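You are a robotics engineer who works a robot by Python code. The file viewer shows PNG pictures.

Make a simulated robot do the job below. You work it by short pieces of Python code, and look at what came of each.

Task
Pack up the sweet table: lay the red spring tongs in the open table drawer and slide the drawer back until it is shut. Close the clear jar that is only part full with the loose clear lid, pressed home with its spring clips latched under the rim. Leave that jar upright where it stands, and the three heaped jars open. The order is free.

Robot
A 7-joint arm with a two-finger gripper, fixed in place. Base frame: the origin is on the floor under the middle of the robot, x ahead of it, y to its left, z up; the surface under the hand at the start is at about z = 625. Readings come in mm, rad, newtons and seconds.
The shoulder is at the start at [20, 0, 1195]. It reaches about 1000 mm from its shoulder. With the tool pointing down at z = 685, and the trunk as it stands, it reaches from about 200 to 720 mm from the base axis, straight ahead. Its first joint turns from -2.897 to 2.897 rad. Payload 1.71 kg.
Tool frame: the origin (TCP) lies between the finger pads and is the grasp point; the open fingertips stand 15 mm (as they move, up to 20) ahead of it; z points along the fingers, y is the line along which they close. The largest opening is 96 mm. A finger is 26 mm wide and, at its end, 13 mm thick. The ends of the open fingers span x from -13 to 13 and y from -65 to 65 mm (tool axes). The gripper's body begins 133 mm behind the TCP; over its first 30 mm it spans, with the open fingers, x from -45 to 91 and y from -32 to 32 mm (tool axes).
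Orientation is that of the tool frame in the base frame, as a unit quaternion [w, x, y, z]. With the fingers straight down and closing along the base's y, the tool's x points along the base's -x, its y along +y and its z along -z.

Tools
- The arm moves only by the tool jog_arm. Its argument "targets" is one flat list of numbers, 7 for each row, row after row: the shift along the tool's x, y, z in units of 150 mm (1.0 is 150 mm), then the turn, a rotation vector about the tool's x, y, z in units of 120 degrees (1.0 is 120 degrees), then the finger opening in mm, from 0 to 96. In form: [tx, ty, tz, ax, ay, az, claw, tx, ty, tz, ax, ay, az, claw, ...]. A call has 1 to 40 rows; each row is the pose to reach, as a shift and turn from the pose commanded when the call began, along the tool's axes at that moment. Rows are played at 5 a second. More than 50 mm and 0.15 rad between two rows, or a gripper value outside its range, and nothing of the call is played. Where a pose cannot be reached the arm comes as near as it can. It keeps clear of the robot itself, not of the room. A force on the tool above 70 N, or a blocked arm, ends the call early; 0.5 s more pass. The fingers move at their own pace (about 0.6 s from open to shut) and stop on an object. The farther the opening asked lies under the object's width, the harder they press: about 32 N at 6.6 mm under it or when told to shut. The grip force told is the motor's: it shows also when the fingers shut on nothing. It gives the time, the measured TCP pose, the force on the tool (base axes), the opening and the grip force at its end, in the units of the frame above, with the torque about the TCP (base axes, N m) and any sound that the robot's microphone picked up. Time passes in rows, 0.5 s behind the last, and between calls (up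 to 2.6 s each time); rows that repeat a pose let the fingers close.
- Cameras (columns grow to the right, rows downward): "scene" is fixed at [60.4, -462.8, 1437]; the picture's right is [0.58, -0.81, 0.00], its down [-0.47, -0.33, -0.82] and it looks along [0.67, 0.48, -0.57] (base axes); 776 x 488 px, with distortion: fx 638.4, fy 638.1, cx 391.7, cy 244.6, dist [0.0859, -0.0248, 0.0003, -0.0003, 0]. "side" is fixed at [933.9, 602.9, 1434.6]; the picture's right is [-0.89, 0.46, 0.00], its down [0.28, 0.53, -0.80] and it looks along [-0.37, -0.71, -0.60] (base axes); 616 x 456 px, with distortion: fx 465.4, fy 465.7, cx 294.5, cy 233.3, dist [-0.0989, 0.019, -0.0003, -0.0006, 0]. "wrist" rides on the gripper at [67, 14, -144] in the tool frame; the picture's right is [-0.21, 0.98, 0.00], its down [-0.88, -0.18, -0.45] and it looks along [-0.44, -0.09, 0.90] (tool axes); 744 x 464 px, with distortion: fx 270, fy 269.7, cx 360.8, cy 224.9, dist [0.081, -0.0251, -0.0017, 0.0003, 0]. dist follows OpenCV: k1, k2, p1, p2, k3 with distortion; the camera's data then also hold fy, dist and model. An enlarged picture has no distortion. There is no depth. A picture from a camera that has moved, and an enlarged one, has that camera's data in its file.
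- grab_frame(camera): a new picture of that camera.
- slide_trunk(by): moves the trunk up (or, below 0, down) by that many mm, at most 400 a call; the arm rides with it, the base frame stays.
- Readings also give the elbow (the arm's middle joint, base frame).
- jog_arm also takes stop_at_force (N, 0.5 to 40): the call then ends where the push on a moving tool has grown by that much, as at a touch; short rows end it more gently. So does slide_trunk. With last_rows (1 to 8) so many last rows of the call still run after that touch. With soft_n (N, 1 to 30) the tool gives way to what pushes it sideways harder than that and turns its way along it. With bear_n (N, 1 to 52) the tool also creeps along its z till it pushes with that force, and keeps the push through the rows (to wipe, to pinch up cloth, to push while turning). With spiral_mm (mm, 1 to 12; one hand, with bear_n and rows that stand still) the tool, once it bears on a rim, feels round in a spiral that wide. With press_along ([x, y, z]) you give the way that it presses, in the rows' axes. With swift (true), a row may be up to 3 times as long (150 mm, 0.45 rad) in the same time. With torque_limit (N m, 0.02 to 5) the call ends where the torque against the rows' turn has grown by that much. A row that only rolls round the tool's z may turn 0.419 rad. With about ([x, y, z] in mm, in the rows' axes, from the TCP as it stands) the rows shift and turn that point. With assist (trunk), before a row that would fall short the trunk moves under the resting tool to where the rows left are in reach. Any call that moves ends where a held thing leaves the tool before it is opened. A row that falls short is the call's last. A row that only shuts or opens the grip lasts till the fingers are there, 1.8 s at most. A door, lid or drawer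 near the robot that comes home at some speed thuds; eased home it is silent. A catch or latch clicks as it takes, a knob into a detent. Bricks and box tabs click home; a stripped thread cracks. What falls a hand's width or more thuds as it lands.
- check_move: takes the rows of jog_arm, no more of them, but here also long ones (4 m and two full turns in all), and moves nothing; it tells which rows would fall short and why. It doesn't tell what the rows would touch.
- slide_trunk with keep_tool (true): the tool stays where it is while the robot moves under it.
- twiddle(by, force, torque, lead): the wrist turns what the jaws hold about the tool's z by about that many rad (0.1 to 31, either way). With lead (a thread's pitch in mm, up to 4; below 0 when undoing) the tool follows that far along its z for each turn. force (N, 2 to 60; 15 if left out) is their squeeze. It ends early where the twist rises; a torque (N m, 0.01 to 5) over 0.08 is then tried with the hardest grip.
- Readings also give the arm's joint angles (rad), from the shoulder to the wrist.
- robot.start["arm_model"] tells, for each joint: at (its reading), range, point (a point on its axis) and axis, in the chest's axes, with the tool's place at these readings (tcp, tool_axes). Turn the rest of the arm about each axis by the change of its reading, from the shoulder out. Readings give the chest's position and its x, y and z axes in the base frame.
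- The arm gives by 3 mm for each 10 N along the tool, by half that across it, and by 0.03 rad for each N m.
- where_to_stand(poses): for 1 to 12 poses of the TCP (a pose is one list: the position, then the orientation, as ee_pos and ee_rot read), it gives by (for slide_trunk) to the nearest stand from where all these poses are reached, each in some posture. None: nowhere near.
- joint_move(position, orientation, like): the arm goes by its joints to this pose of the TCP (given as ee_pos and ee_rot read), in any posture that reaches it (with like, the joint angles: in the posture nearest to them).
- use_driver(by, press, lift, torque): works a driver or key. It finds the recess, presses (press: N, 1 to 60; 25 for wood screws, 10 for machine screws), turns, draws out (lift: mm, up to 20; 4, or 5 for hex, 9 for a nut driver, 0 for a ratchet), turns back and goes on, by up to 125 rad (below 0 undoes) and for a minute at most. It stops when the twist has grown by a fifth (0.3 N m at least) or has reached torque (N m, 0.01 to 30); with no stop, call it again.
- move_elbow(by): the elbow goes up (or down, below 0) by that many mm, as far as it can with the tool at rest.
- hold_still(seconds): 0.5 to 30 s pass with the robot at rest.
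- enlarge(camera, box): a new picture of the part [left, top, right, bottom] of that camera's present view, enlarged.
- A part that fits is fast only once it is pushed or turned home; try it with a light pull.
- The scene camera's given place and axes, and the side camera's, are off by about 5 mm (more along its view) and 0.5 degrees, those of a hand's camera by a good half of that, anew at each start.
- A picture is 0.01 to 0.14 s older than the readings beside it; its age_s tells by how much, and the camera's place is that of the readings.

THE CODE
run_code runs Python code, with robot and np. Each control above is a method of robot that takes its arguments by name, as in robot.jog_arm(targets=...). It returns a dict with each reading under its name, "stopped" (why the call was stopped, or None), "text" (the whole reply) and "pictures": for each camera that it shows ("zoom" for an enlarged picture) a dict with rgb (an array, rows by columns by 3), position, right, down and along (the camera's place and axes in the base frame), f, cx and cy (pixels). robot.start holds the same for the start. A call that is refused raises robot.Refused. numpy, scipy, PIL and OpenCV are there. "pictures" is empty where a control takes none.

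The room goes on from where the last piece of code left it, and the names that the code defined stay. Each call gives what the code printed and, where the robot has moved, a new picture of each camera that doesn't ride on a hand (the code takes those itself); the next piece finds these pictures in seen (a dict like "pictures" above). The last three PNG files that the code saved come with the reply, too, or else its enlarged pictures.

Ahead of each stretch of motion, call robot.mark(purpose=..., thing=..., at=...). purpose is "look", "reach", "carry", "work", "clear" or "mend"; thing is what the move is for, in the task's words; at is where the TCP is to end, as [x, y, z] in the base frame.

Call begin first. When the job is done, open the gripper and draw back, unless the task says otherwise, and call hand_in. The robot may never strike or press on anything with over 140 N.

Request:
begin()

```text
The code runs in /workdir/runs/start0.
time_s: 0.0
ee_pos: [573.5, 118.7, 1097.1]
ee_rot: [0.0, 0.0, 1.0, 0.001]
force: [0.3, 0.0, 0.6]
moment: [-0.02, -0.02, 0.02]
gripper_width: 96.1
grasp_force: 0.1
joint angles: [-0.246, 0.545, -0.04, 1.613, 0.023, 0.97, 0.199]
elbow: [257.4, 57.5, 1518.4]
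trunk travel left (down, up): [-275.0, 111.0]
chest position: [19.8, 0.0, 1193.9]
chest axes: [[0.9999, 0.0003, -0.0167], [-0.0003, 1.0, 0.0], [0.0167, 0.0, 0.9999]]
at 0 s; pictures: scene, side
```

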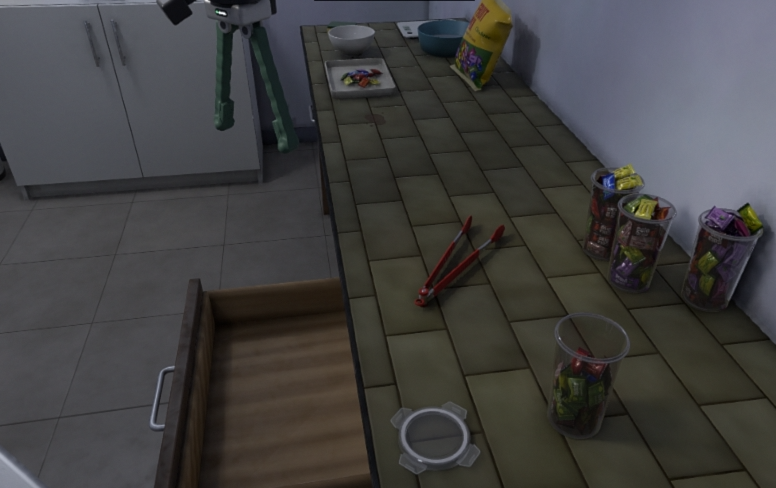

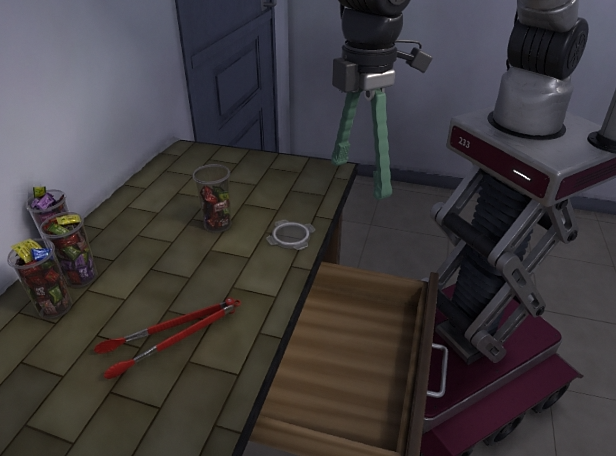

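```python
import cv2, json
from PIL import Image
print(robot.start.keys())
for k,v in robot.start.items():
    if k not in('pictures',): print(k,v)
for c,p in robot.start['pictures'].items():
    print(c,{k:(v if k!='rgb' else v.shape) for k,v in p.items()})
w=robot.grab_frame(camera='wrist')
print({k:(v if k!='rgb' else v.shape) for k,v in w['pictures']['wrist'].items()})
Image.fromarray(w['pictures']['wrist']['rgb']).save('w0.png')
```

```text
dict_keys(['stopped', 'text', 'time_s', 'ee_pos', 'ee_rot', 'force', 'moment', 'gripper_width', 'grasp_force', 'joint angles', 'elbow', 'trunk travel left (down, up)', 'chest position', 'chest axes', 'pictures', 'arm_model'])
stopped None
text time_s: 0.0
ee_pos: [573.5, 118.7, 1097.1]
ee_rot: [0.0, 0.0, 1.0, 0.001]
force: [0.3, 0.0, 0.6]
moment: [-0.02, -0.02, 0.02]
gripper_width: 96.1
grasp_force: 0.1
joint angles: [-0.246, 0.545, -0.04, 1.613, 0.023, 0.97, 0.199]
elbow: [257.4, 57.5, 1518.4]
trunk travel left (down, up): [-275.0, 111.0]
chest position: [19.8, 0.0, 1193.9]
chest axes: [[0.9999, 0.0003, -0.0167], [-0.0003, 1.0, 0.0], [0.0167, 0.0, 0.9999]]
time_s 0.0
ee_pos [573.5, 118.7, 1097.1]
ee_rot [0.0, 0.0, 1.0, 0.001]
force [0.3, 0.0, 0.6]
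moment [-0.02, -0.02, 0.02]
gripper_width 96.1
grasp_force 0.1
joint angles [-0.246, 0.545, -0.04, 1.613, 0.023, 0.97, 0.199]
elbow [257.4, 57.5, 1518.4]
trunk travel left (down, up) [-275.0, 111.0]
chest position [19.8, 0.0, 1193.9]
chest axes [[0.9999, 0.0003, -0.0167], [-0.0003, 1.0, 0.0], [0.0167, 0.0, 0.9999]]
arm_model {'at': [-0.24592, 0.54524, -0.04032, 1.61181, 0.02251, 0.9697, 0.19862], 'range': [[-2.86234, 2.86234], [-1.46608, 2.05949], [-2.56563, 2.56563], [0.03491, 2.56563], [-2.86234, 2.86234], [-2.00713, 2.00713], [-3.00197, 3.00197]], 'point': [[2.9, 0.0, -168.9], [0.1, 0.0, 0.4], [59.1, 15.2, 104.7], [229.4, 57.3, 328.5], [338.8, 80.1, 302.8], [528.4, 117.6, 179.0], [530.6, 117.7, 109.1]], 'axis': [[0.0167, 0.0, -0.9999], [-0.2435, 0.9699, -0.004], [0.4887, 0.1263, 0.8633], [-0.2095, 0.9775, -0.0244], [0.8262, 0.1636, -0.5392], [-0.1976, 0.9803, -0.0054], [0.032, 0.001, -0.9995]], 'slides': [False, False, False, False, False, False, False], 'tcp': [536.6, 117.9, -77.8], 'tool_axes': [[-0.9995, -0.0003, -0.032], [-0.0004, 1.0, 0.001], [0.032, 0.001, -0.9995]]}
scene {'position': array([  60.4, -462.8, 1437. ]), 'right': array([ 0.5818, -0.8133,  0.    ]), 'down': array([-0.465 , -0.3326, -0.8204]), 'along': array([ 0.6673,  0.4773, -0.5717]), 'f': 638.4, 'cx': 391.7, 'cy': 244.6, 'fy': 638.1, 'dist': array([ 0.0859, -0.0248,  0.0003, -0.0003,  0.    ]), 'model': 'radial', 'age_s': 0.044, 'rgb': (488, 776, 3)}
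wrist {'position': array([ 507.7,  133.2, 1242.9]), 'right': array([ 2.052e-01,  9.787e-01, -9.000e-04]), 'down': array([ 0.8773, -0.1836,  0.4436]), 'along': array([ 0.4339, -0.0918, -0.8962]), 'f': 270.0, 'cx': 360.8, 'cy': 224.9, 'fy': 269.7, 'dist': array([ 0.081 , -0.0251, -0.0017,  0.0003,  0.    ]), 'model': 'radial', 'age_s': 0.023, 'rgb': (464, 744, 3)}
side {'position': array([ 933.9,  602.9, 1434.6]), 'right': array([-0.8857,  0.4643,  0.    ]), 'down': array([ 0.2786,  0.5314, -0.8   ]), 'along': array([-0.3714, -0.7085, -0.6   ]), 'f': 465.4, 'cx': 294.5, 'cy': 233.3, 'fy': 465.7, 'dist': array([-0.0989,  0.019 , -0.0003, -0.0006,  0.    ]), 'model': 'radial', 'age_s': 0.051, 'rgb': (456, 616, 3)}
{'position': array([ 507.7,  133.2, 1242.9]), 'right': array([ 2.052e-01,  9.787e-01, -9.000e-04]), 'down': array([ 0.8773, -0.1836,  0.4436]), 'along': array([ 0.4339, -0.0918, -0.8962]), 'f': 270.0, 'cx': 360.8, 'cy': 224.9, 'fy': 269.7, 'dist': array([ 0.081 , -0.0251, -0.0017,  0.0003,  0.    ]), 'model': 'radial', 'age_s': 0.023, 'rgb': (464, 744, 3)}
at 0 s; pictures: w0.png
```

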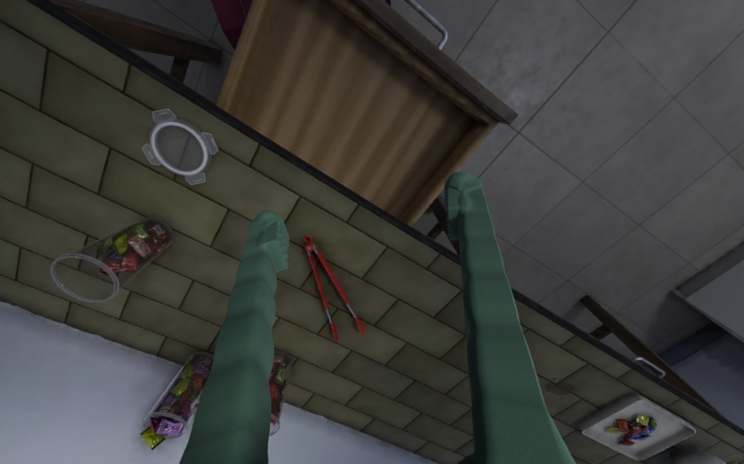

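```python
S0=robot.start['pictures']
W0=w['pictures']['wrist']
def zoom(cam,box,name=None):
    r=robot.enlarge(camera=cam,box=box)
    p=r['pictures']['zoom']
    if name: Image.fromarray(p['rgb']).save(name)
    return p
Z={}
Z['lid_s']=zoom('scene',[375,385,495,485],'a.png')
Z['lid_d']=zoom('side',[255,205,325,265],'b.png')
Z['lid_w']=zoom('wrist',[125,95,235,195],'c.png')
for k,p in Z.items(): print(k,{k:(v if k!='rgb' else v.shape) for k,v in p.items()})
```

```text
lid_s {'position': array([  60.4, -462.8, 1437. ]), 'right': array([ 0.5818, -0.8133,  0.    ]), 'down': array([-0.465 , -0.3326, -0.8204]), 'along': array([ 0.6673,  0.4773, -0.5717]), 'f': 3172.1, 'cx': 174.0, 'cy': -693.7, 'age_s': 0.044, 'rgb': (487, 776, 3)}
lid_d {'position': array([ 933.9,  602.9, 1434.6]), 'right': array([-0.8857,  0.4643,  0.    ]), 'down': array([ 0.2786,  0.5314, -0.8   ]), 'along': array([-0.3714, -0.7085, -0.6   ]), 'f': 3532.9, 'cx': 342.2, 'cy': 215.0, 'age_s': 0.051, 'rgb': (456, 616, 3)}
lid_w {'position': array([ 507.7,  133.2, 1242.9]), 'right': array([ 2.052e-01,  9.787e-01, -9.000e-04]), 'down': array([ 0.8773, -0.1836,  0.4436]), 'along': array([ 0.4339, -0.0918, -0.8962]), 'f': 1276.8, 'cx': 1194.4, 'cy': 595.6, 'age_s': 0.023, 'rgb': (462, 744, 3)}
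at 0 s; pictures: a.png, b.png, c.png
```

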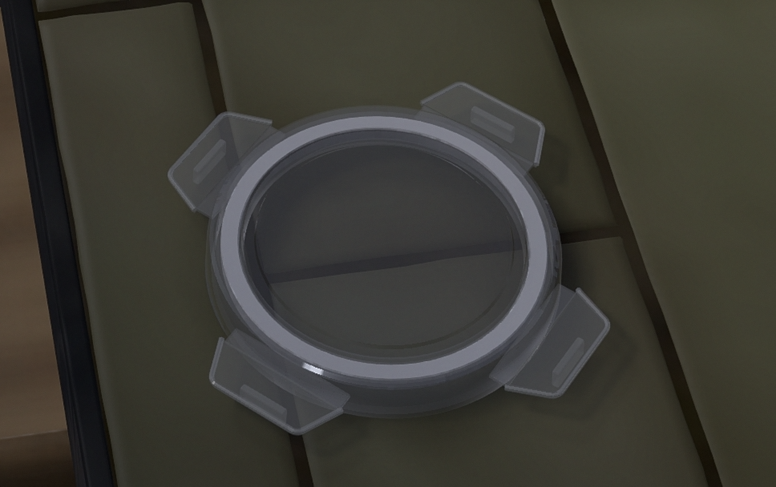

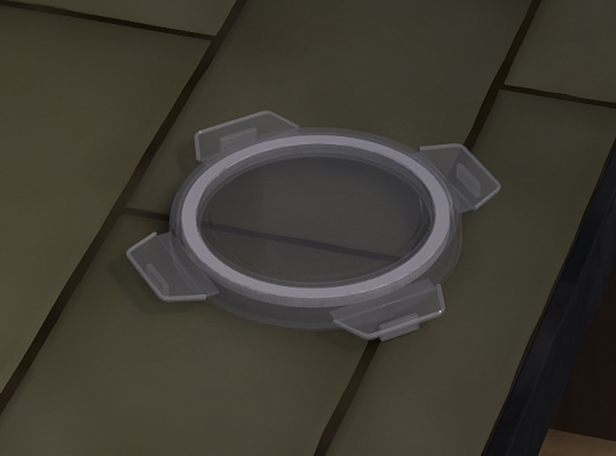

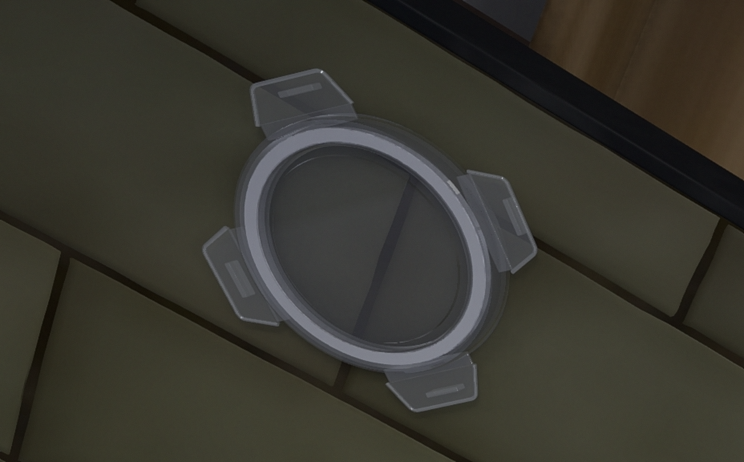

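```python
Z['jar_s']=zoom('scene',[510,300,670,450],'a.png')
Z['jar_d']=zoom('side',[170,155,260,240],'b.png')
Z['jar_w']=zoom('wrist',[35,200,195,320],'c.png')
```

```text
at 0 s; pictures: a.png, b.png, c.png
```

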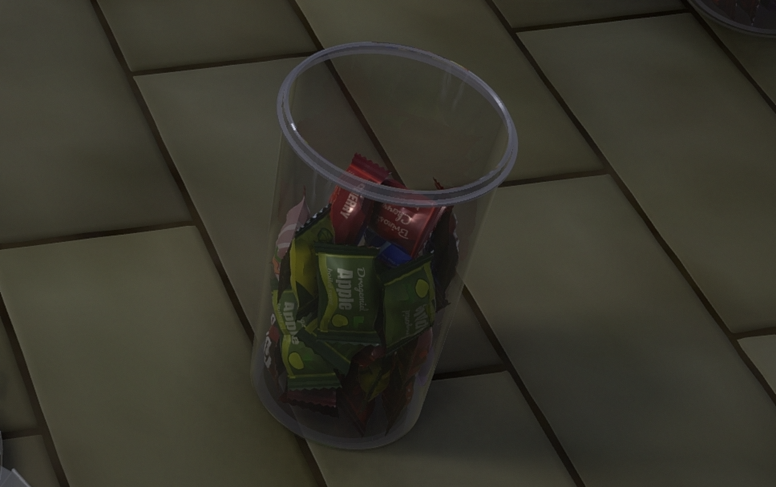

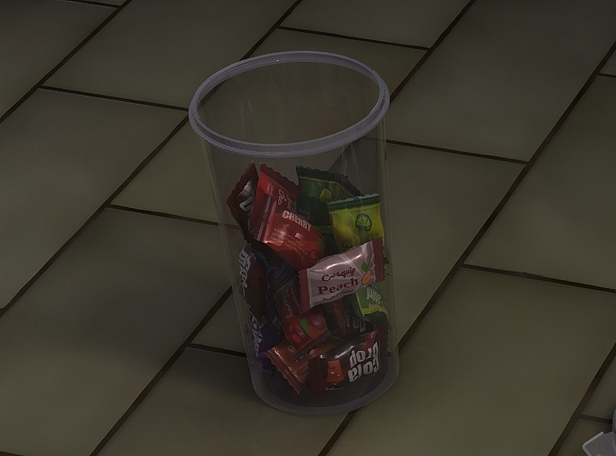

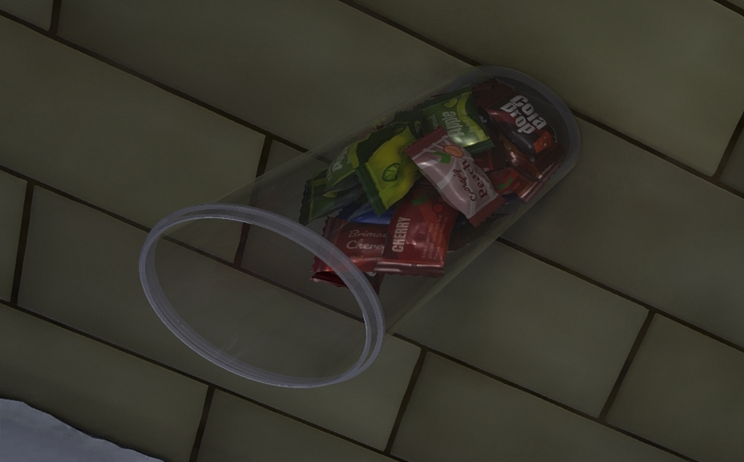

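```python
Z['t_s']=zoom('scene',[390,200,530,320],'a.png')
Z['t_d']=zoom('side',[85,280,250,395],'b.png')
Z['t_w']=zoom('wrist',[280,225,390,345],'c.png')
```

```text
at 0 s; pictures: a.png, b.png, c.png
```

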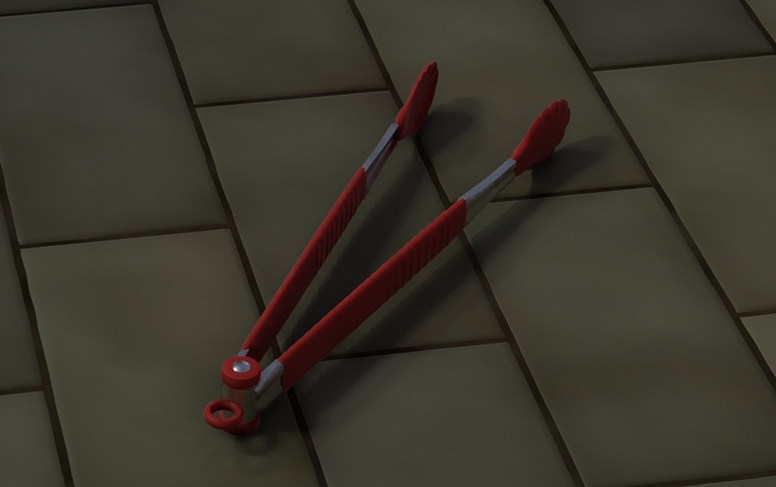

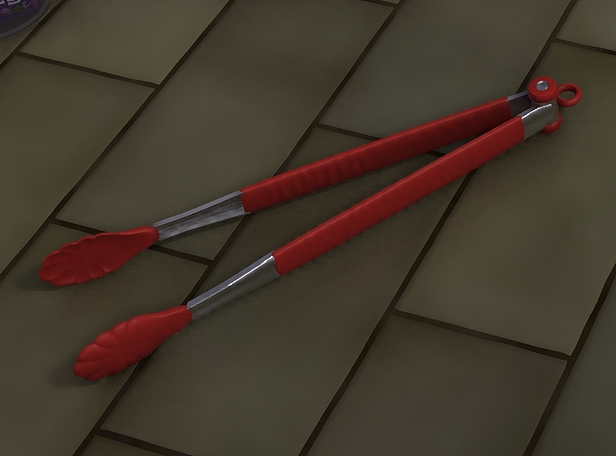

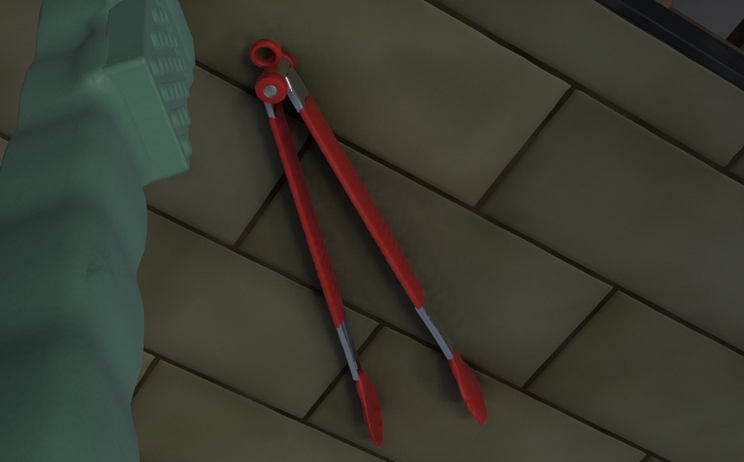

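```python
Z['d_s']=zoom('scene',[120,255,420,488],'a.png')
Z['d_d']=zoom('side',[230,245,470,456],'b.png')
Z['d_w']=zoom('wrist',[190,0,540,240],'c.png')
```

```text
at 0 s; pictures: a.png, b.png, c.png
```

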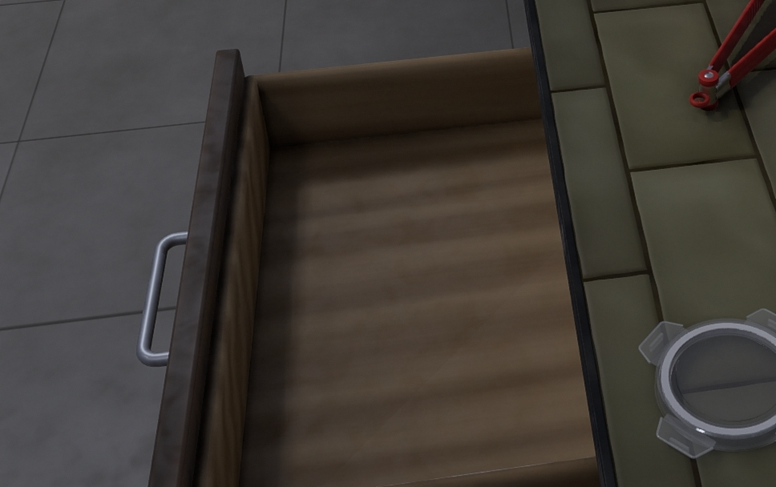

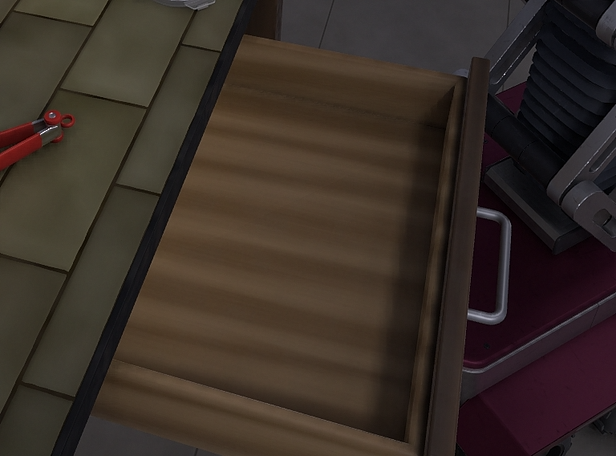

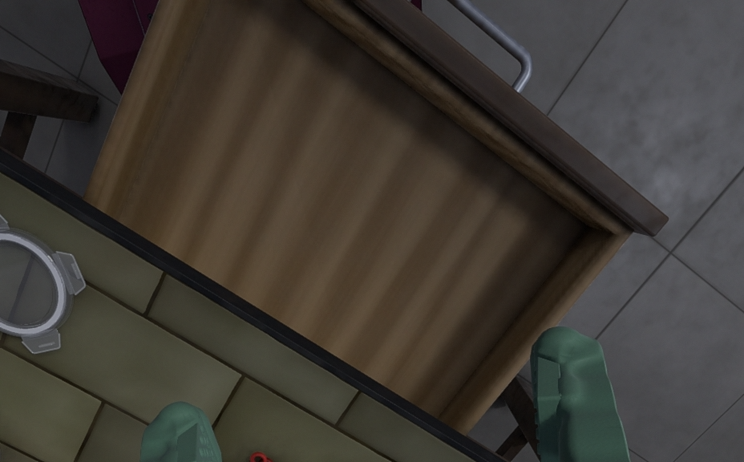

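```python
from scipy.spatial.transform import Rotation as Rot
from scipy.optimize import least_squares
np.set_printoptions(precision=2,suppress=True,linewidth=160)
def ray(p,uv):
    u,v=uv
    if 'dist' in p:
        K=np.array([[p['f'],0,p['cx']],[0,p.get('fy',p['f']),p['cy']],[0,0,1]])
        x,y=cv2.undistortPoints(np.array([[[u,v]]],float),K,np.array(p['dist']))[0,0]
    else:
        x,y=(u-p['cx'])/p['f'],(v-p['cy'])/p['f']
    d=x*np.array(p['right'])+y*np.array(p['down'])+np.array(p['along'])
    return np.array(p['position'],float),d/np.linalg.norm(d)
def proj(p,X):
    X=np.atleast_2d(X)-np.array(p['position'])
    c=np.stack([X@p['right'],X@p['down'],X@p['along']],1)
    if 'dist' in p:
        K=np.array([[p['f'],0,p['cx']],[0,p.get('fy',p['f']),p['cy']],[0,0,1]])
        return cv2.projectPoints(c,np.zeros(3),np.zeros(3),K,np.array(p['dist']))[0][:,0]
    return np.stack([p['f']*c[:,0]/c[:,2]+p['cx'],p['f']*c[:,1]/c[:,2]+p['cy']],1)
def tri(obs):
    A=np.zeros((3,3));b=np.zeros(3);R=[]
    for p,uv in obs:
        o,d=ray(p,uv);M=np.eye(3)-np.outer(d,d);A+=M;b+=M@o;R.append((o,M))
    X=np.linalg.solve(A,b)
    return X,np.array([np.linalg.norm(M@(X-o)) for o,M in R])
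def onz(p,uv,z):
    o,d=ray(p,uv);return o+d*(z-o[2])/d[2]
pts={
'pivot':[('t_s',(241,367)),('t_d',(542,86)),('t_w',(270,91))],
'ring':[('t_s',(223,413)),('t_d',(569,95)),('t_w',(265,53))],
'tipA':[('t_s',(435,65)),('t_d',(76,370)),('t_w',(483,423))],
'tipB':[('t_s',(567,104)),('t_d',(41,272)),('t_w',(379,445))],
'dr_front_far_top':[('d_s',(217,51)),('d_w',(668,218))],
'dr_front_far_top2':[('d_s',(238,50)),('d_w',(654,236))],
'dr_inner_far_top':[('d_s',(259,81)),('d_w',(615,235)),('d_d',(409,443))],
'dr_inner_far_bot':[('d_s',(271,148)),('d_w',(588,229))],
'tile1':[('t_s',(228,228)),('t_w',(573,87)),('t_d',(571,357))],
'tile2':[('t_s',(197,105)),('t_w',(615,288))],
'tile3':[('t_s',(511,342)),('t_w',(236,248)),('t_d',(315,125))],
'tile4':[('lid_s',(622,232)),('lid_d',(122,208)),('lid_w',(337,390))],
'tile5':[('lid_s',(197,2)),('lid_w',(679,321))],
}
for k,o in pts.items():
    print(k,*tri([(Z[a],uv) for a,uv in o]))
```

```text
pivot [751.91 -28.43 784.06] [5.84 5.95 8.19]
ring [737.48 -29.28 769.82] [5.75 6.29 8.08]
tipA [1008.36   29.66  774.97] [ 7.23  7.11 10.3 ]
tipB [1014.41  -37.72  774.57] [ 7.04  7.34 10.32]
dr_front_far_top [613.88 403.23 692.77] [2.8 2.8]
dr_front_far_top2 [628.32 392.45 689.53] [2.55 2.55]
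dr_inner_far_top [610.82 346.59 696.07] [8.44 8.99 5.66]
dr_inner_far_bot [626.31 368.35 585.92] [1.15 1.15]
tile1 [820.91  92.83 744.89] [62.5  33.78 36.38]
tile2 [964.53 128.75 734.09] [3.59 3.59]
tile3 [866.45 -90.56 752.38] [ 7.01 10.13  7.  ]
tile4 [ 580.06 -235.3   752.77] [3.57 6.24 7.07]
tile5 [589.49 -93.4  739.78] [0.73 0.73]
at 0 s; pictures: none, as the robot has not moved
```

```python
def tiles(cam,W,H,nx,ny,x0=0,y0=0):
    out=[]
    for i in range(nx):
        for j in range(ny):
            w_=(W-x0)/nx;h_=(H-y0)/ny
            out.append(zoom(cam,[int(max(0,x0+i*w_-8)),int(max(0,y0+j*h_-8)),int(min(W,x0+(i+1)*w_+8)),int(min(H,y0+(j+1)*h_+8))]))
    return out
T0={'scene':tiles('scene',776,488,4,4),'side':tiles('side',616,456,4,4),'wrist':tiles('wrist',744,464,4,4)}
def ortho(ps,z,xr,yr,res=0.5):
    xs=np.arange(xr[0],xr[1],res);ys=np.arange(yr[0],yr[1],res)
    X,Y=np.meshgrid(xs,ys[::-1])
    P=np.stack([X.ravel(),Y.ravel(),np.full(X.size,z)],1)
    out=np.zeros(X.shape+(3,),np.uint8)
    for p in ps:
        uv=proj(p,P).reshape(X.shape+(2,)).astype(np.float32)
        h,w_=p['rgb'].shape[:2]
        m=(uv[...,0]>1)&(uv[...,0]<w_-2)&(uv[...,1]>1)&(uv[...,1]<h-2)&(((P-p['position'])@p['along']).reshape(X.shape)>0)
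        im=cv2.remap(p['rgb'],uv[...,0],uv[...,1],cv2.INTER_LINEAR)
        out[m]=im[m]
    return out
XR=(400,1400);YR=(-500,500)
O={c:ortho(T0[c],750,XR,YR,1.0) for c in T0}
for c,n in zip(O,'abc'): Image.fromarray(np.clip(O[c]*1.8,0,255).astype(np.uint8)).save(n+'.png')
```

```text
at 0 s; pictures: a.png, b.png, c.png
```

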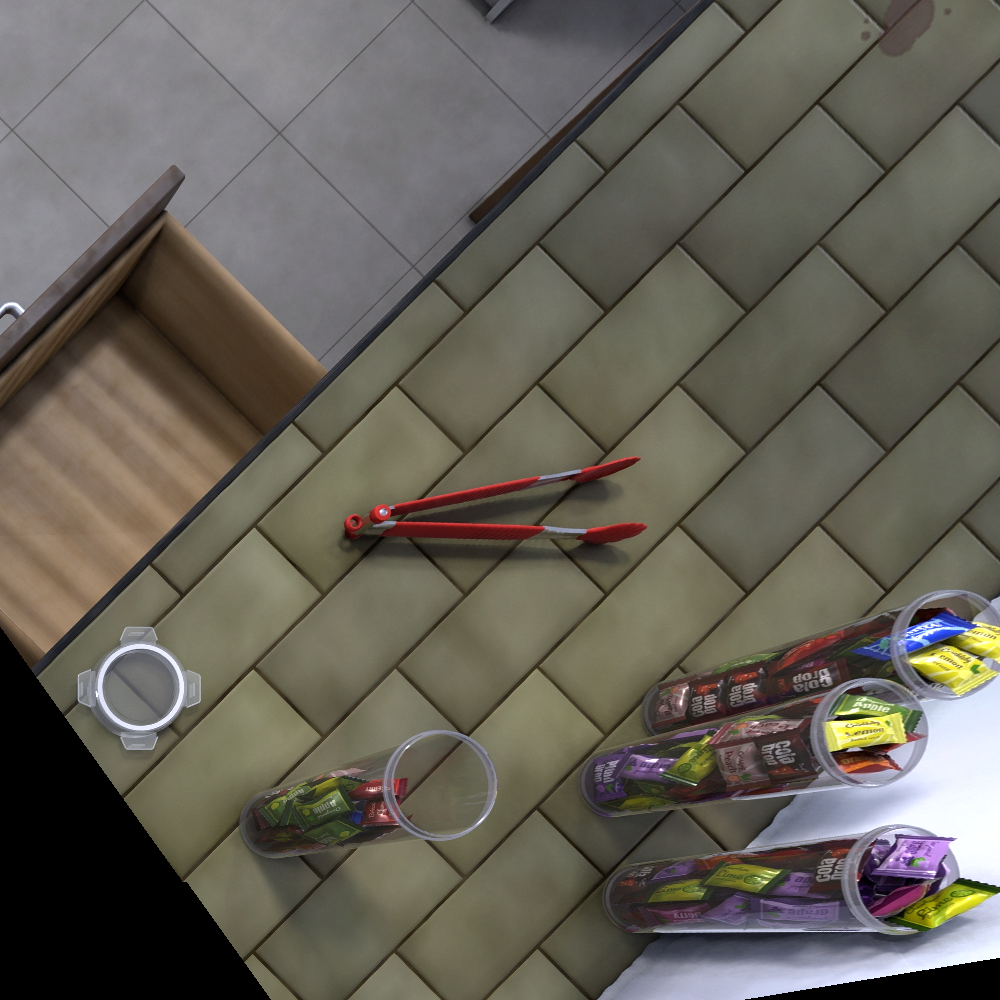

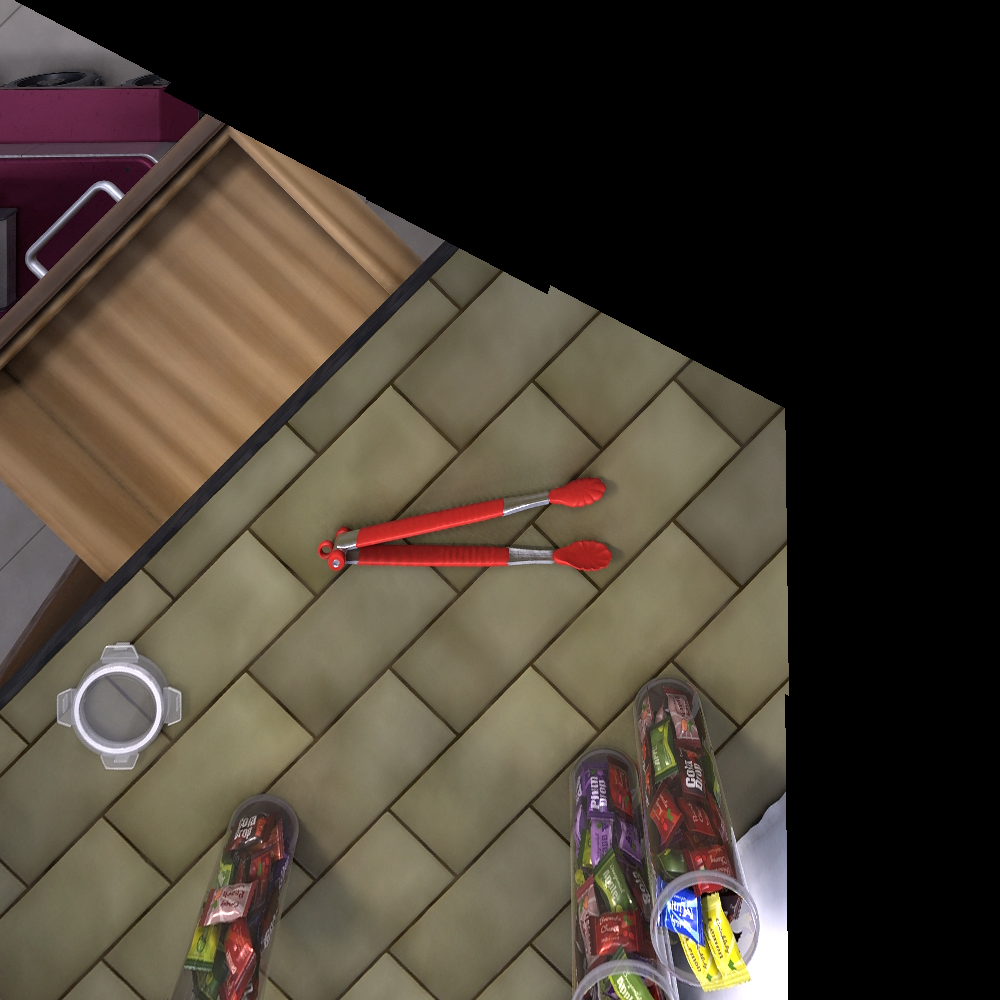

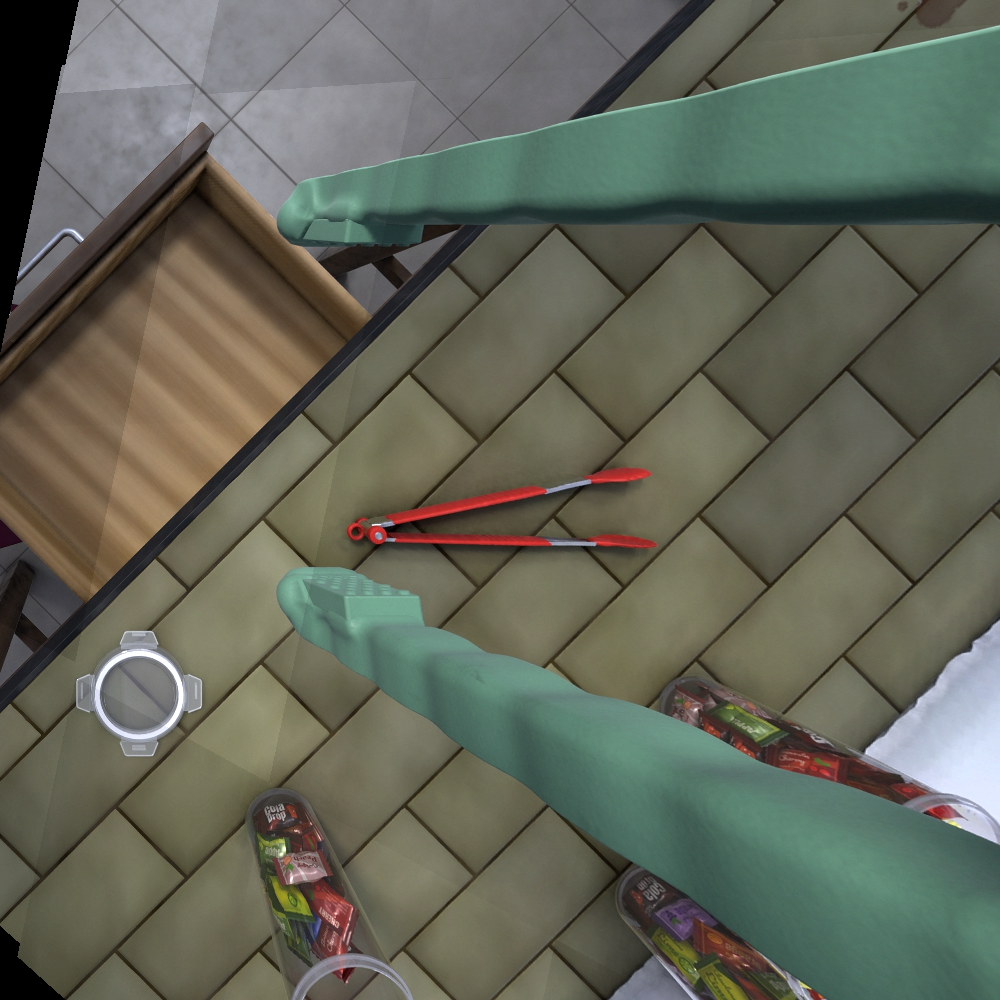

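```python
def gray(im):
    g=cv2.cvtColor(im,cv2.COLOR_RGB2GRAY).astype(np.float32)
    return g/(cv2.GaussianBlur(g,(0,0),12)+3)
J=[(152,566),(183,596),(257,527),(321,591),(254,670),(320,733),(178,737),(113,808),(395,668),(461,734),(397,810),(320,879),(462,876),(537,668),(603,736),(537,809),(603,591),(463,593),(294,423),(322,451),(398,385),(463,449),(436,281),(464,310),(540,244),(604,308),(540,385),(604,449),(680,385),(680,244),(745,308),(745,449),(680,527),(745,591),(820,385),(820,527),(820,244),(884,308),(884,449),(884,591),(680,104),(252,953),(395,953),(538,953),(30,738),(178,879),(110,953),(30,880)]
def pix2w(u,v,z=750): return np.array([XR[0]+u,YR[1]-1-v,z])
def patch(ps,c,half,res=0.5):
    return ortho(ps,c[2],(c[0]-half,c[0]+half+res/2),(c[1]-half,c[1]+half+res/2),res)
def match(psA,psB,c,cB=None,half=20,srch=25,res=0.5):
    if cB is None: cB=c
    a=patch(psA,c,half,res);b=patch(psB,cB,half+srch,res)
    if (a.sum(2)==0).mean()>0.01 : return None
    m=cv2.matchTemplate(gray(b),gray(a),cv2.TM_CCOEFF_NORMED)
    _,mx,_,(i,j)=cv2.minMaxLoc(m)
    if not(0<i<m.shape[1]-1 and 0<j<m.shape[0]-1): return None
    di=0.5*(m[j,i-1]-m[j,i+1])/(m[j,i-1]-2*m[j,i]+m[j,i+1]);dj=0.5*(m[j-1,i]-m[j+1,i])/(m[j-1,i]-2*m[j,i]+m[j+1,i])
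    return cB+np.array([(i+di)*res-srch,-((j+dj)*res-srch),0]),mx
F=[]
for u,v in J:
    c=pix2w(u,v);f={'scene':c}
    s=''
    for cam in('side','wrist'):
        r=match(T0['scene'],T0[cam],c)
        if r and r[1]>0.8: f[cam]=r[0];s+=f' {cam} {r[0][:2]-c[:2]} {r[1]:.2f}'
    if len(f)==1:
        r=match(T0['side'],T0['wrist'],c)
        if r and r[1]>0.8: f={'side':c,'wrist':r[0]};s+=f' side->wrist {r[0][:2]-c[:2]} {r[1]:.2f}'
    if len(f)>1: F.append(f)
    print(c,s)
```

```text
[552 -67 750]  side->wrist [13.97 10.63] 0.85
[583 -97 750]  side [-8.29 -4.5 ] 0.95 wrist [6.4  5.58] 0.98
[657 -28 750]  side [-7.11 -2.52] 0.98 wrist [8.1  7.04] 0.98
[721 -92 750]  side [-7.12 -1.83] 0.97
[ 654 -171  750]  side [-7.41 -3.07] 0.98 wrist [7.57 4.62] 0.98
[ 720 -234  750]  side [-7.46 -2.04] 0.97 wrist [8.66 3.76] 0.96
[ 578 -238  750] 
[ 513 -309  750]  side->wrist [13.81  8.55] 0.96
[ 795 -169  750]  side [-6.69 -0.42] 0.97
[ 861 -235  750] 
[ 797 -311  750]  side->wrist [17.05  3.33] 0.96
[ 720 -380  750]  side [-8.25 -1.76] 0.90
[ 862 -377  750]  side [-7.9   0.82] 0.95 wrist [10.34  2.16] 0.95
[ 937 -169  750]  side [-6.33  2.03] 0.97
[1003 -237  750]  side [-6.76  3.42] 0.91
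[ 937 -310  750]  side [-7.05  2.47] 0.97
[1003  -92  750]  side [-5.91  3.04] 0.93 wrist [17.41  7.13] 0.97
[863 -94 750]  side [-6.01  0.82] 0.97 wrist [13.11  6.48] 0.97
[694  76 750]  side [-6.52 -1.35] 0.81
[722  48 750]  side [-6.37 -1.2 ] 0.97 wrist [10.48  9.27] 0.97
[798 114 750]  side [-5.36  0.48] 0.96 wrist [12.86 11.61] 0.98
[863  50 750]  side [-5.42  1.01] 0.97 wrist [14.51  9.96] 0.98
[836 218 750]  side->wrist [19.5  13.32] 0.85
[864 189 750]  side [-4.99  1.71] 0.95 wrist [15.49 14.06] 0.98
[940 255 750] 
[1004  191  750]  wrist [20.55 15.07] 0.97
[940 114 750]  side [-4.7   2.68] 0.96 wrist [17.38 12.45] 0.98
[1004   50  750]  side->wrist [24.08  7.38] 0.96
[1080  114  750]  side [-4.58  4.44] 0.91 wrist [22.11 13.09] 0.97
[1080  255  750] 
[1145  191  750] 
[1145   50  750]  side [-5.08  5.35] 0.95 wrist [23.95 11.37] 0.97
[1080  -28  750]  side [-5.36  4.3 ] 0.96 wrist [20.34  9.02] 0.97
[1145  -92  750]  side [-6.51  5.16] 0.96 wrist [21.54  7.21] 0.96
[1220  114  750] 
[1220  -28  750] 
[1220  255  750] 
[1284  191  750] 
[1284   50  750] 
[1284  -92  750] 
[1080  395  750] 
[ 652 -454  750] 
[ 795 -454  750]  side [-7.9   0.49] 0.95 wrist [8.59 1.87] 0.88
[ 938 -454  750]  side [-8.02  3.13] 0.95 wrist [11.34  1.64] 0.94
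[ 430 -239  750]  side->wrist [13.89 10.52] 0.97
[ 578 -380  750]  side->wrist [14.39  6.92] 0.96
[ 510 -454  750]  side->wrist [13.94  7.9 ] 0.96
[ 430 -381  750]  side->wrist [14.02  9.9 ] 0.96
at 0 s; pictures: none, as the robot has not moved
```

```python
CAL={c:np.zeros(6) for c in('scene','side','wrist')}
def camname(p):
    pos=np.array(p['position'])
    if np.linalg.norm(pos-S0['scene']['position'])<1: return 'scene'
    if np.linalg.norm(pos-S0['side']['position'])<1: return 'side'
    return 'wrist'
def cor(p,cal=None):
    if p.get('cor'): return p
    d=(cal or CAL)[camname(p)]
    R=np.stack([p['right'],p['down'],p['along']],1)
    q=dict(p);q['position']=np.array(p['position'])+R@d[:3]
    R2=R@Rot.from_rotvec(np.radians(d[3:])).as_matrix()
    q['right'],q['down'],q['along']=R2.T;q['cor']=True
    return q
# observations: list of (kind,[(pic,uv)...])
OBS=[]
for f in F:
    OBS.append(('table',[(T0[c][0],proj(T0[c][0],X)[0]) for c,X in f.items()]))
for k in('pivot','ring'):
    OBS.append(('free',[(Z[a],uv) for a,uv in pts[k]]))
def BA(OBS,extra=None,verbose=True):
    def unpack(x): return {'scene':x[:6],'side':x[6:12],'wrist':x[12:18]},x[18]
    def res(x):
        cal,zt=unpack(x);r=[];cache={}
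        for kind,o in OBS:
            rs=[]
            for p,uv in o:
                if id(p) not in cache: cache[id(p)]=cor(p,cal)
                rs.append(ray(cache[id(p)],uv))
            A=np.zeros((3,3));b=np.zeros(3);Ms=[]
            for oo,d in rs:
                M=np.eye(3)-np.outer(d,d);A+=M;b+=M@oo;Ms.append(M)
            if kind=='table': A[2,2]+=1e4;b[2]+=1e4*zt
            if kind=='floor': A[2,2]+=1e4
            X=np.linalg.solve(A,b)
            for (oo,d),M in zip(rs,Ms): r+=list(M@(X-oo)/(0.3 if kind=='table' else 0.6))
        for c,s in(('scene',1),('side',1),('wrist',0.55)):
            r+=list(cal[c]/(s*np.array([3,3,6,.35,.35,.35])))
        if extra: r+=list(extra(cal,zt))
        return np.array(r)
    x0=np.r_[CAL['scene'],CAL['side'],CAL['wrist'],750.]
    s=least_squares(res,x0,loss='soft_l1',f_scale=2.0)
    cal,zt=unpack(s.x)
    sd=np.sqrt(np.diag(np.linalg.inv(s.jac.T@s.jac)))
    if verbose: print(cal,zt,'rms',np.sqrt(np.mean(s.fun**2)),'\nsd',sd)
    return cal,zt
CAL,ZT=BA(OBS)
for k,o in pts.items():
    print(k,*tri([(cor(Z[a]),uv) for a,uv in o]))
XRf=(0,2500);YRf=(-500,2000)
for c,n in zip(T0,'abc'): Image.fromarray(np.clip(ortho([cor(p) for p in T0[c]],0,XRf,YRf,2.5)*1.8,0,255).astype(np.uint8)).save(n+'.png')
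```

```text
{'scene': array([-0.28, -1.77,  3.14,  0.4 , -0.15,  0.1 ]), 'side': array([  0.52,  -1.44, -11.29,  -0.32,  -0.3 ,   0.53]), 'wrist': array([-0.7 , -0.62,  3.78,  0.16, -0.32, -0.06])} 756.0506927900694 rms 0.29947540956618823 
sd [2.22 2.06 5.02 0.04 0.11 0.08 2.02 2.04 4.67 0.05 0.1  0.08 1.44 1.36 2.45 0.06 0.08 0.11 2.97]
pivot [755.07 -25.94 786.34] [0.02 0.22 0.22]
ring [740.7  -26.71 772.15] [0.51 0.81 0.34]
tipA [1013.4    31.61  776.22] [0.68 1.9  1.95]
tipB [1019.16  -35.81  776.19] [0.51 1.69 1.5 ]
dr_front_far_top [605.17 385.37 720.19] [0.23 0.23]
dr_front_far_top2 [618.83 374.8  717.43] [0.27 0.27]
dr_inner_far_top [615.25 350.05 695.57] [1.35 0.99 1.41]
dr_inner_far_bot [617.4  352.78 616.2 ] [0.73 0.73]
tile1 [825.2   95.05 745.38] [59.81 30.57 32.21]
tile2 [945.17 123.84 755.03] [0.58 0.58]
tile3 [870.1  -88.19 754.55] [0.74 1.03 0.72]
tile4 [ 583.51 -231.21  755.8 ] [0.31 0.5  0.48]
tile5 [586.65 -90.36 752.75] [0.43 0.43]
at 0 s; pictures: a.png, b.png, c.png
```

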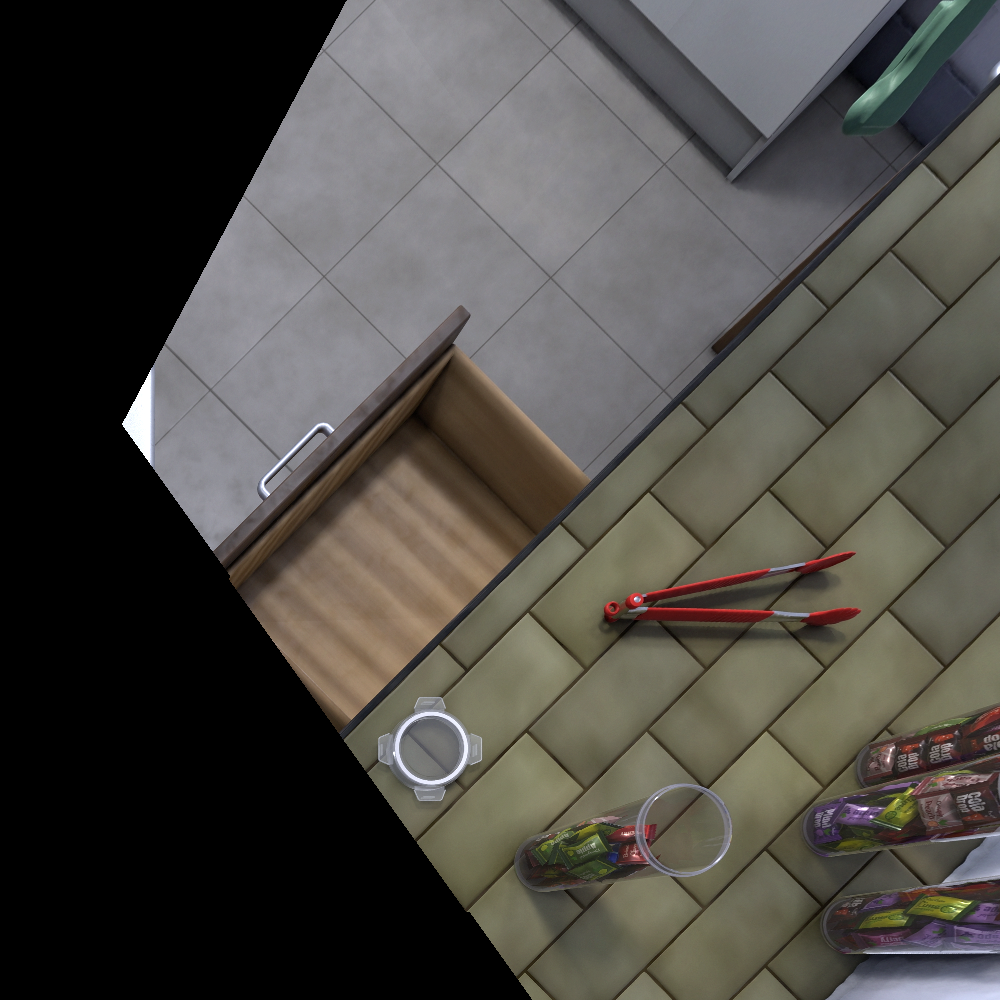

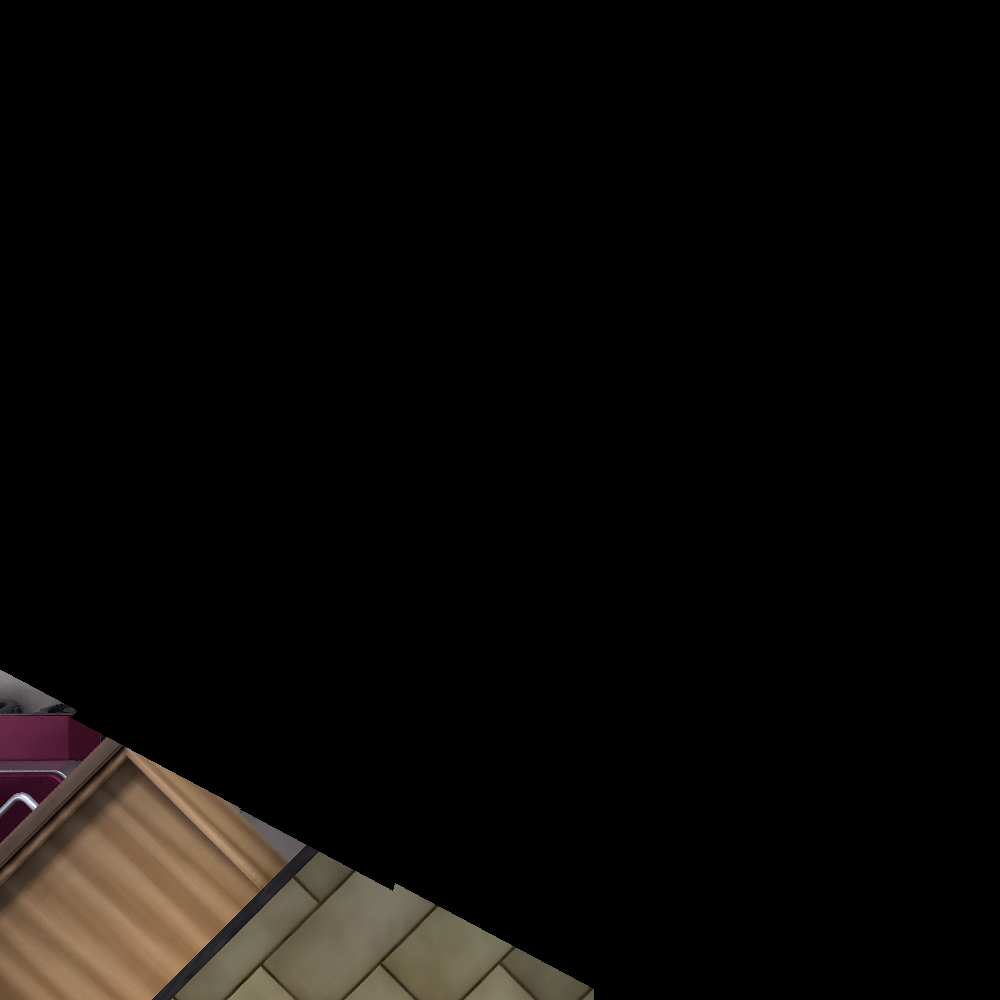

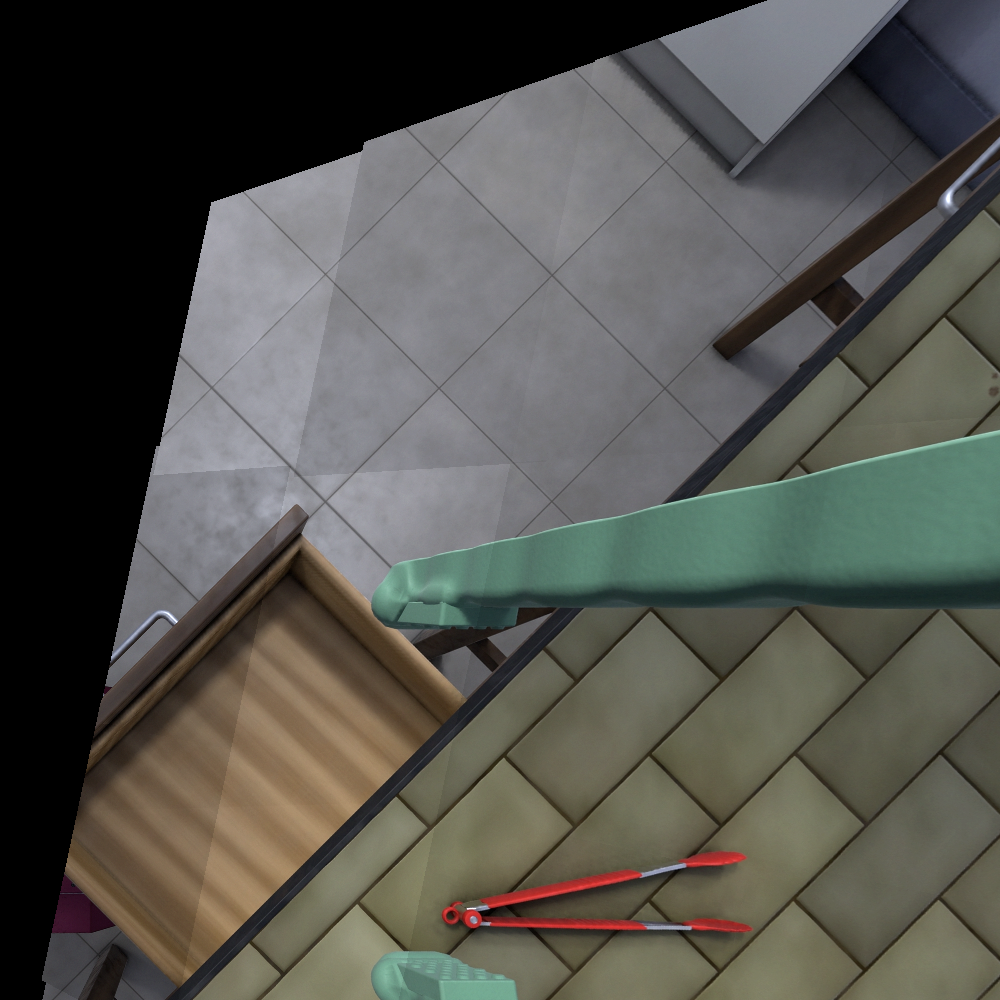

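```python
for u,v in[(438,163),(325,276),(552,276),(666,164),(210,389),(667,392)]:
    c=np.array([u*2.5,2000-2.5-v*2.5,0])
    A=[cor(p) for p in T0['scene']];B=[cor(p) for p in T0['wrist']]
    r=match(A,B,c,half=36,srch=30,res=1.5)
    print(c,r)
    if r and r[1]>0.7:
        OBS.append(('floor',[(T0['scene'][0],proj(A[0],c)[0]),(T0['wrist'][0],proj(B[0],r[0])[0])]))
CAL,ZT=BA(OBS)
for k,o in pts.items():
    print(k,*tri([(cor(Z[a]),uv) for a,uv in o]))
def save(im,n,g=1.6): Image.fromarray(np.clip(im.astype(float)*g,0,255).astype(np.uint8)).save(n)
for k,n in zip(('lid_s','lid_d','lid_w'),'abc'):
    save(ortho([cor(Z[k])],ZT+12,(455,615),(-265,-105),0.2),n+'.png')
```

```text
[1095. 1590.    0.] (array([1098.65, 1596.3 ,    0.  ]), 0.9435507655143738)
[ 812.5 1307.5    0. ] (array([ 816.02, 1313.17,    0.  ]), 0.8878434300422668)
[1380.  1307.5    0. ] (array([1383.56, 1313.56,    0.  ]), 0.9490649104118347)
[1665.  1587.5    0. ] (array([1668.47, 1593.71,    0.  ]), 0.9460665583610535)
[ 525. 1025.    0.] (array([ 528.3 , 1030.67,    0.  ]), 0.9723264575004578)
[1667.5 1017.5    0. ] (array([1670.75, 1023.29,    0.  ]), 0.3562149107456207)
{'scene': array([-1.19, -3.8 ,  8.79,  0.41, -0.18,  0.13]), 'side': array([ 1.54, -3.26, -5.22, -0.29, -0.29,  0.54]), 'wrist': array([-0.91, -0.31,  3.69,  0.17, -0.35, -0.06])} 760.5773516344777 rms 0.3065247929990883 
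sd [2.08 1.72 3.63 0.03 0.11 0.08 1.89 2.02 3.07 0.04 0.1  0.08 1.47 1.21 2.59 0.05 0.06 0.11 1.74]
pivot [752.86 -25.1  790.57] [0.05 0.23 0.2 ]
ring [738.62 -25.86 776.51] [0.53 0.8  0.31]
tipA [1008.78   31.92  780.56] [0.69 1.9  1.92]
tipB [1014.48  -34.9   780.52] [0.51 1.69 1.48]
dr_front_far_top [604.23 382.43 725.36] [0.13 0.13]
dr_front_far_top2 [617.76 371.95 722.63] [0.18 0.18]
dr_inner_far_top [614.34 347.53 700.75] [1.25 1.05 1.28]
dr_inner_far_bot [616.29 350.12 622.35] [0.83 0.83]
tile1 [822.37  94.81 749.98] [59.27 30.3  31.92]
tile2 [941.1  123.31 759.66] [0.61 0.61]
tile3 [866.81 -86.82 759.08] [0.75 1.04 0.73]
tile4 [ 582.78 -228.61  760.31] [0.33 0.51 0.49]
tile5 [585.95 -88.95 757.24] [0.46 0.46]
at 0 s; pictures: a.png, b.png, c.png
```

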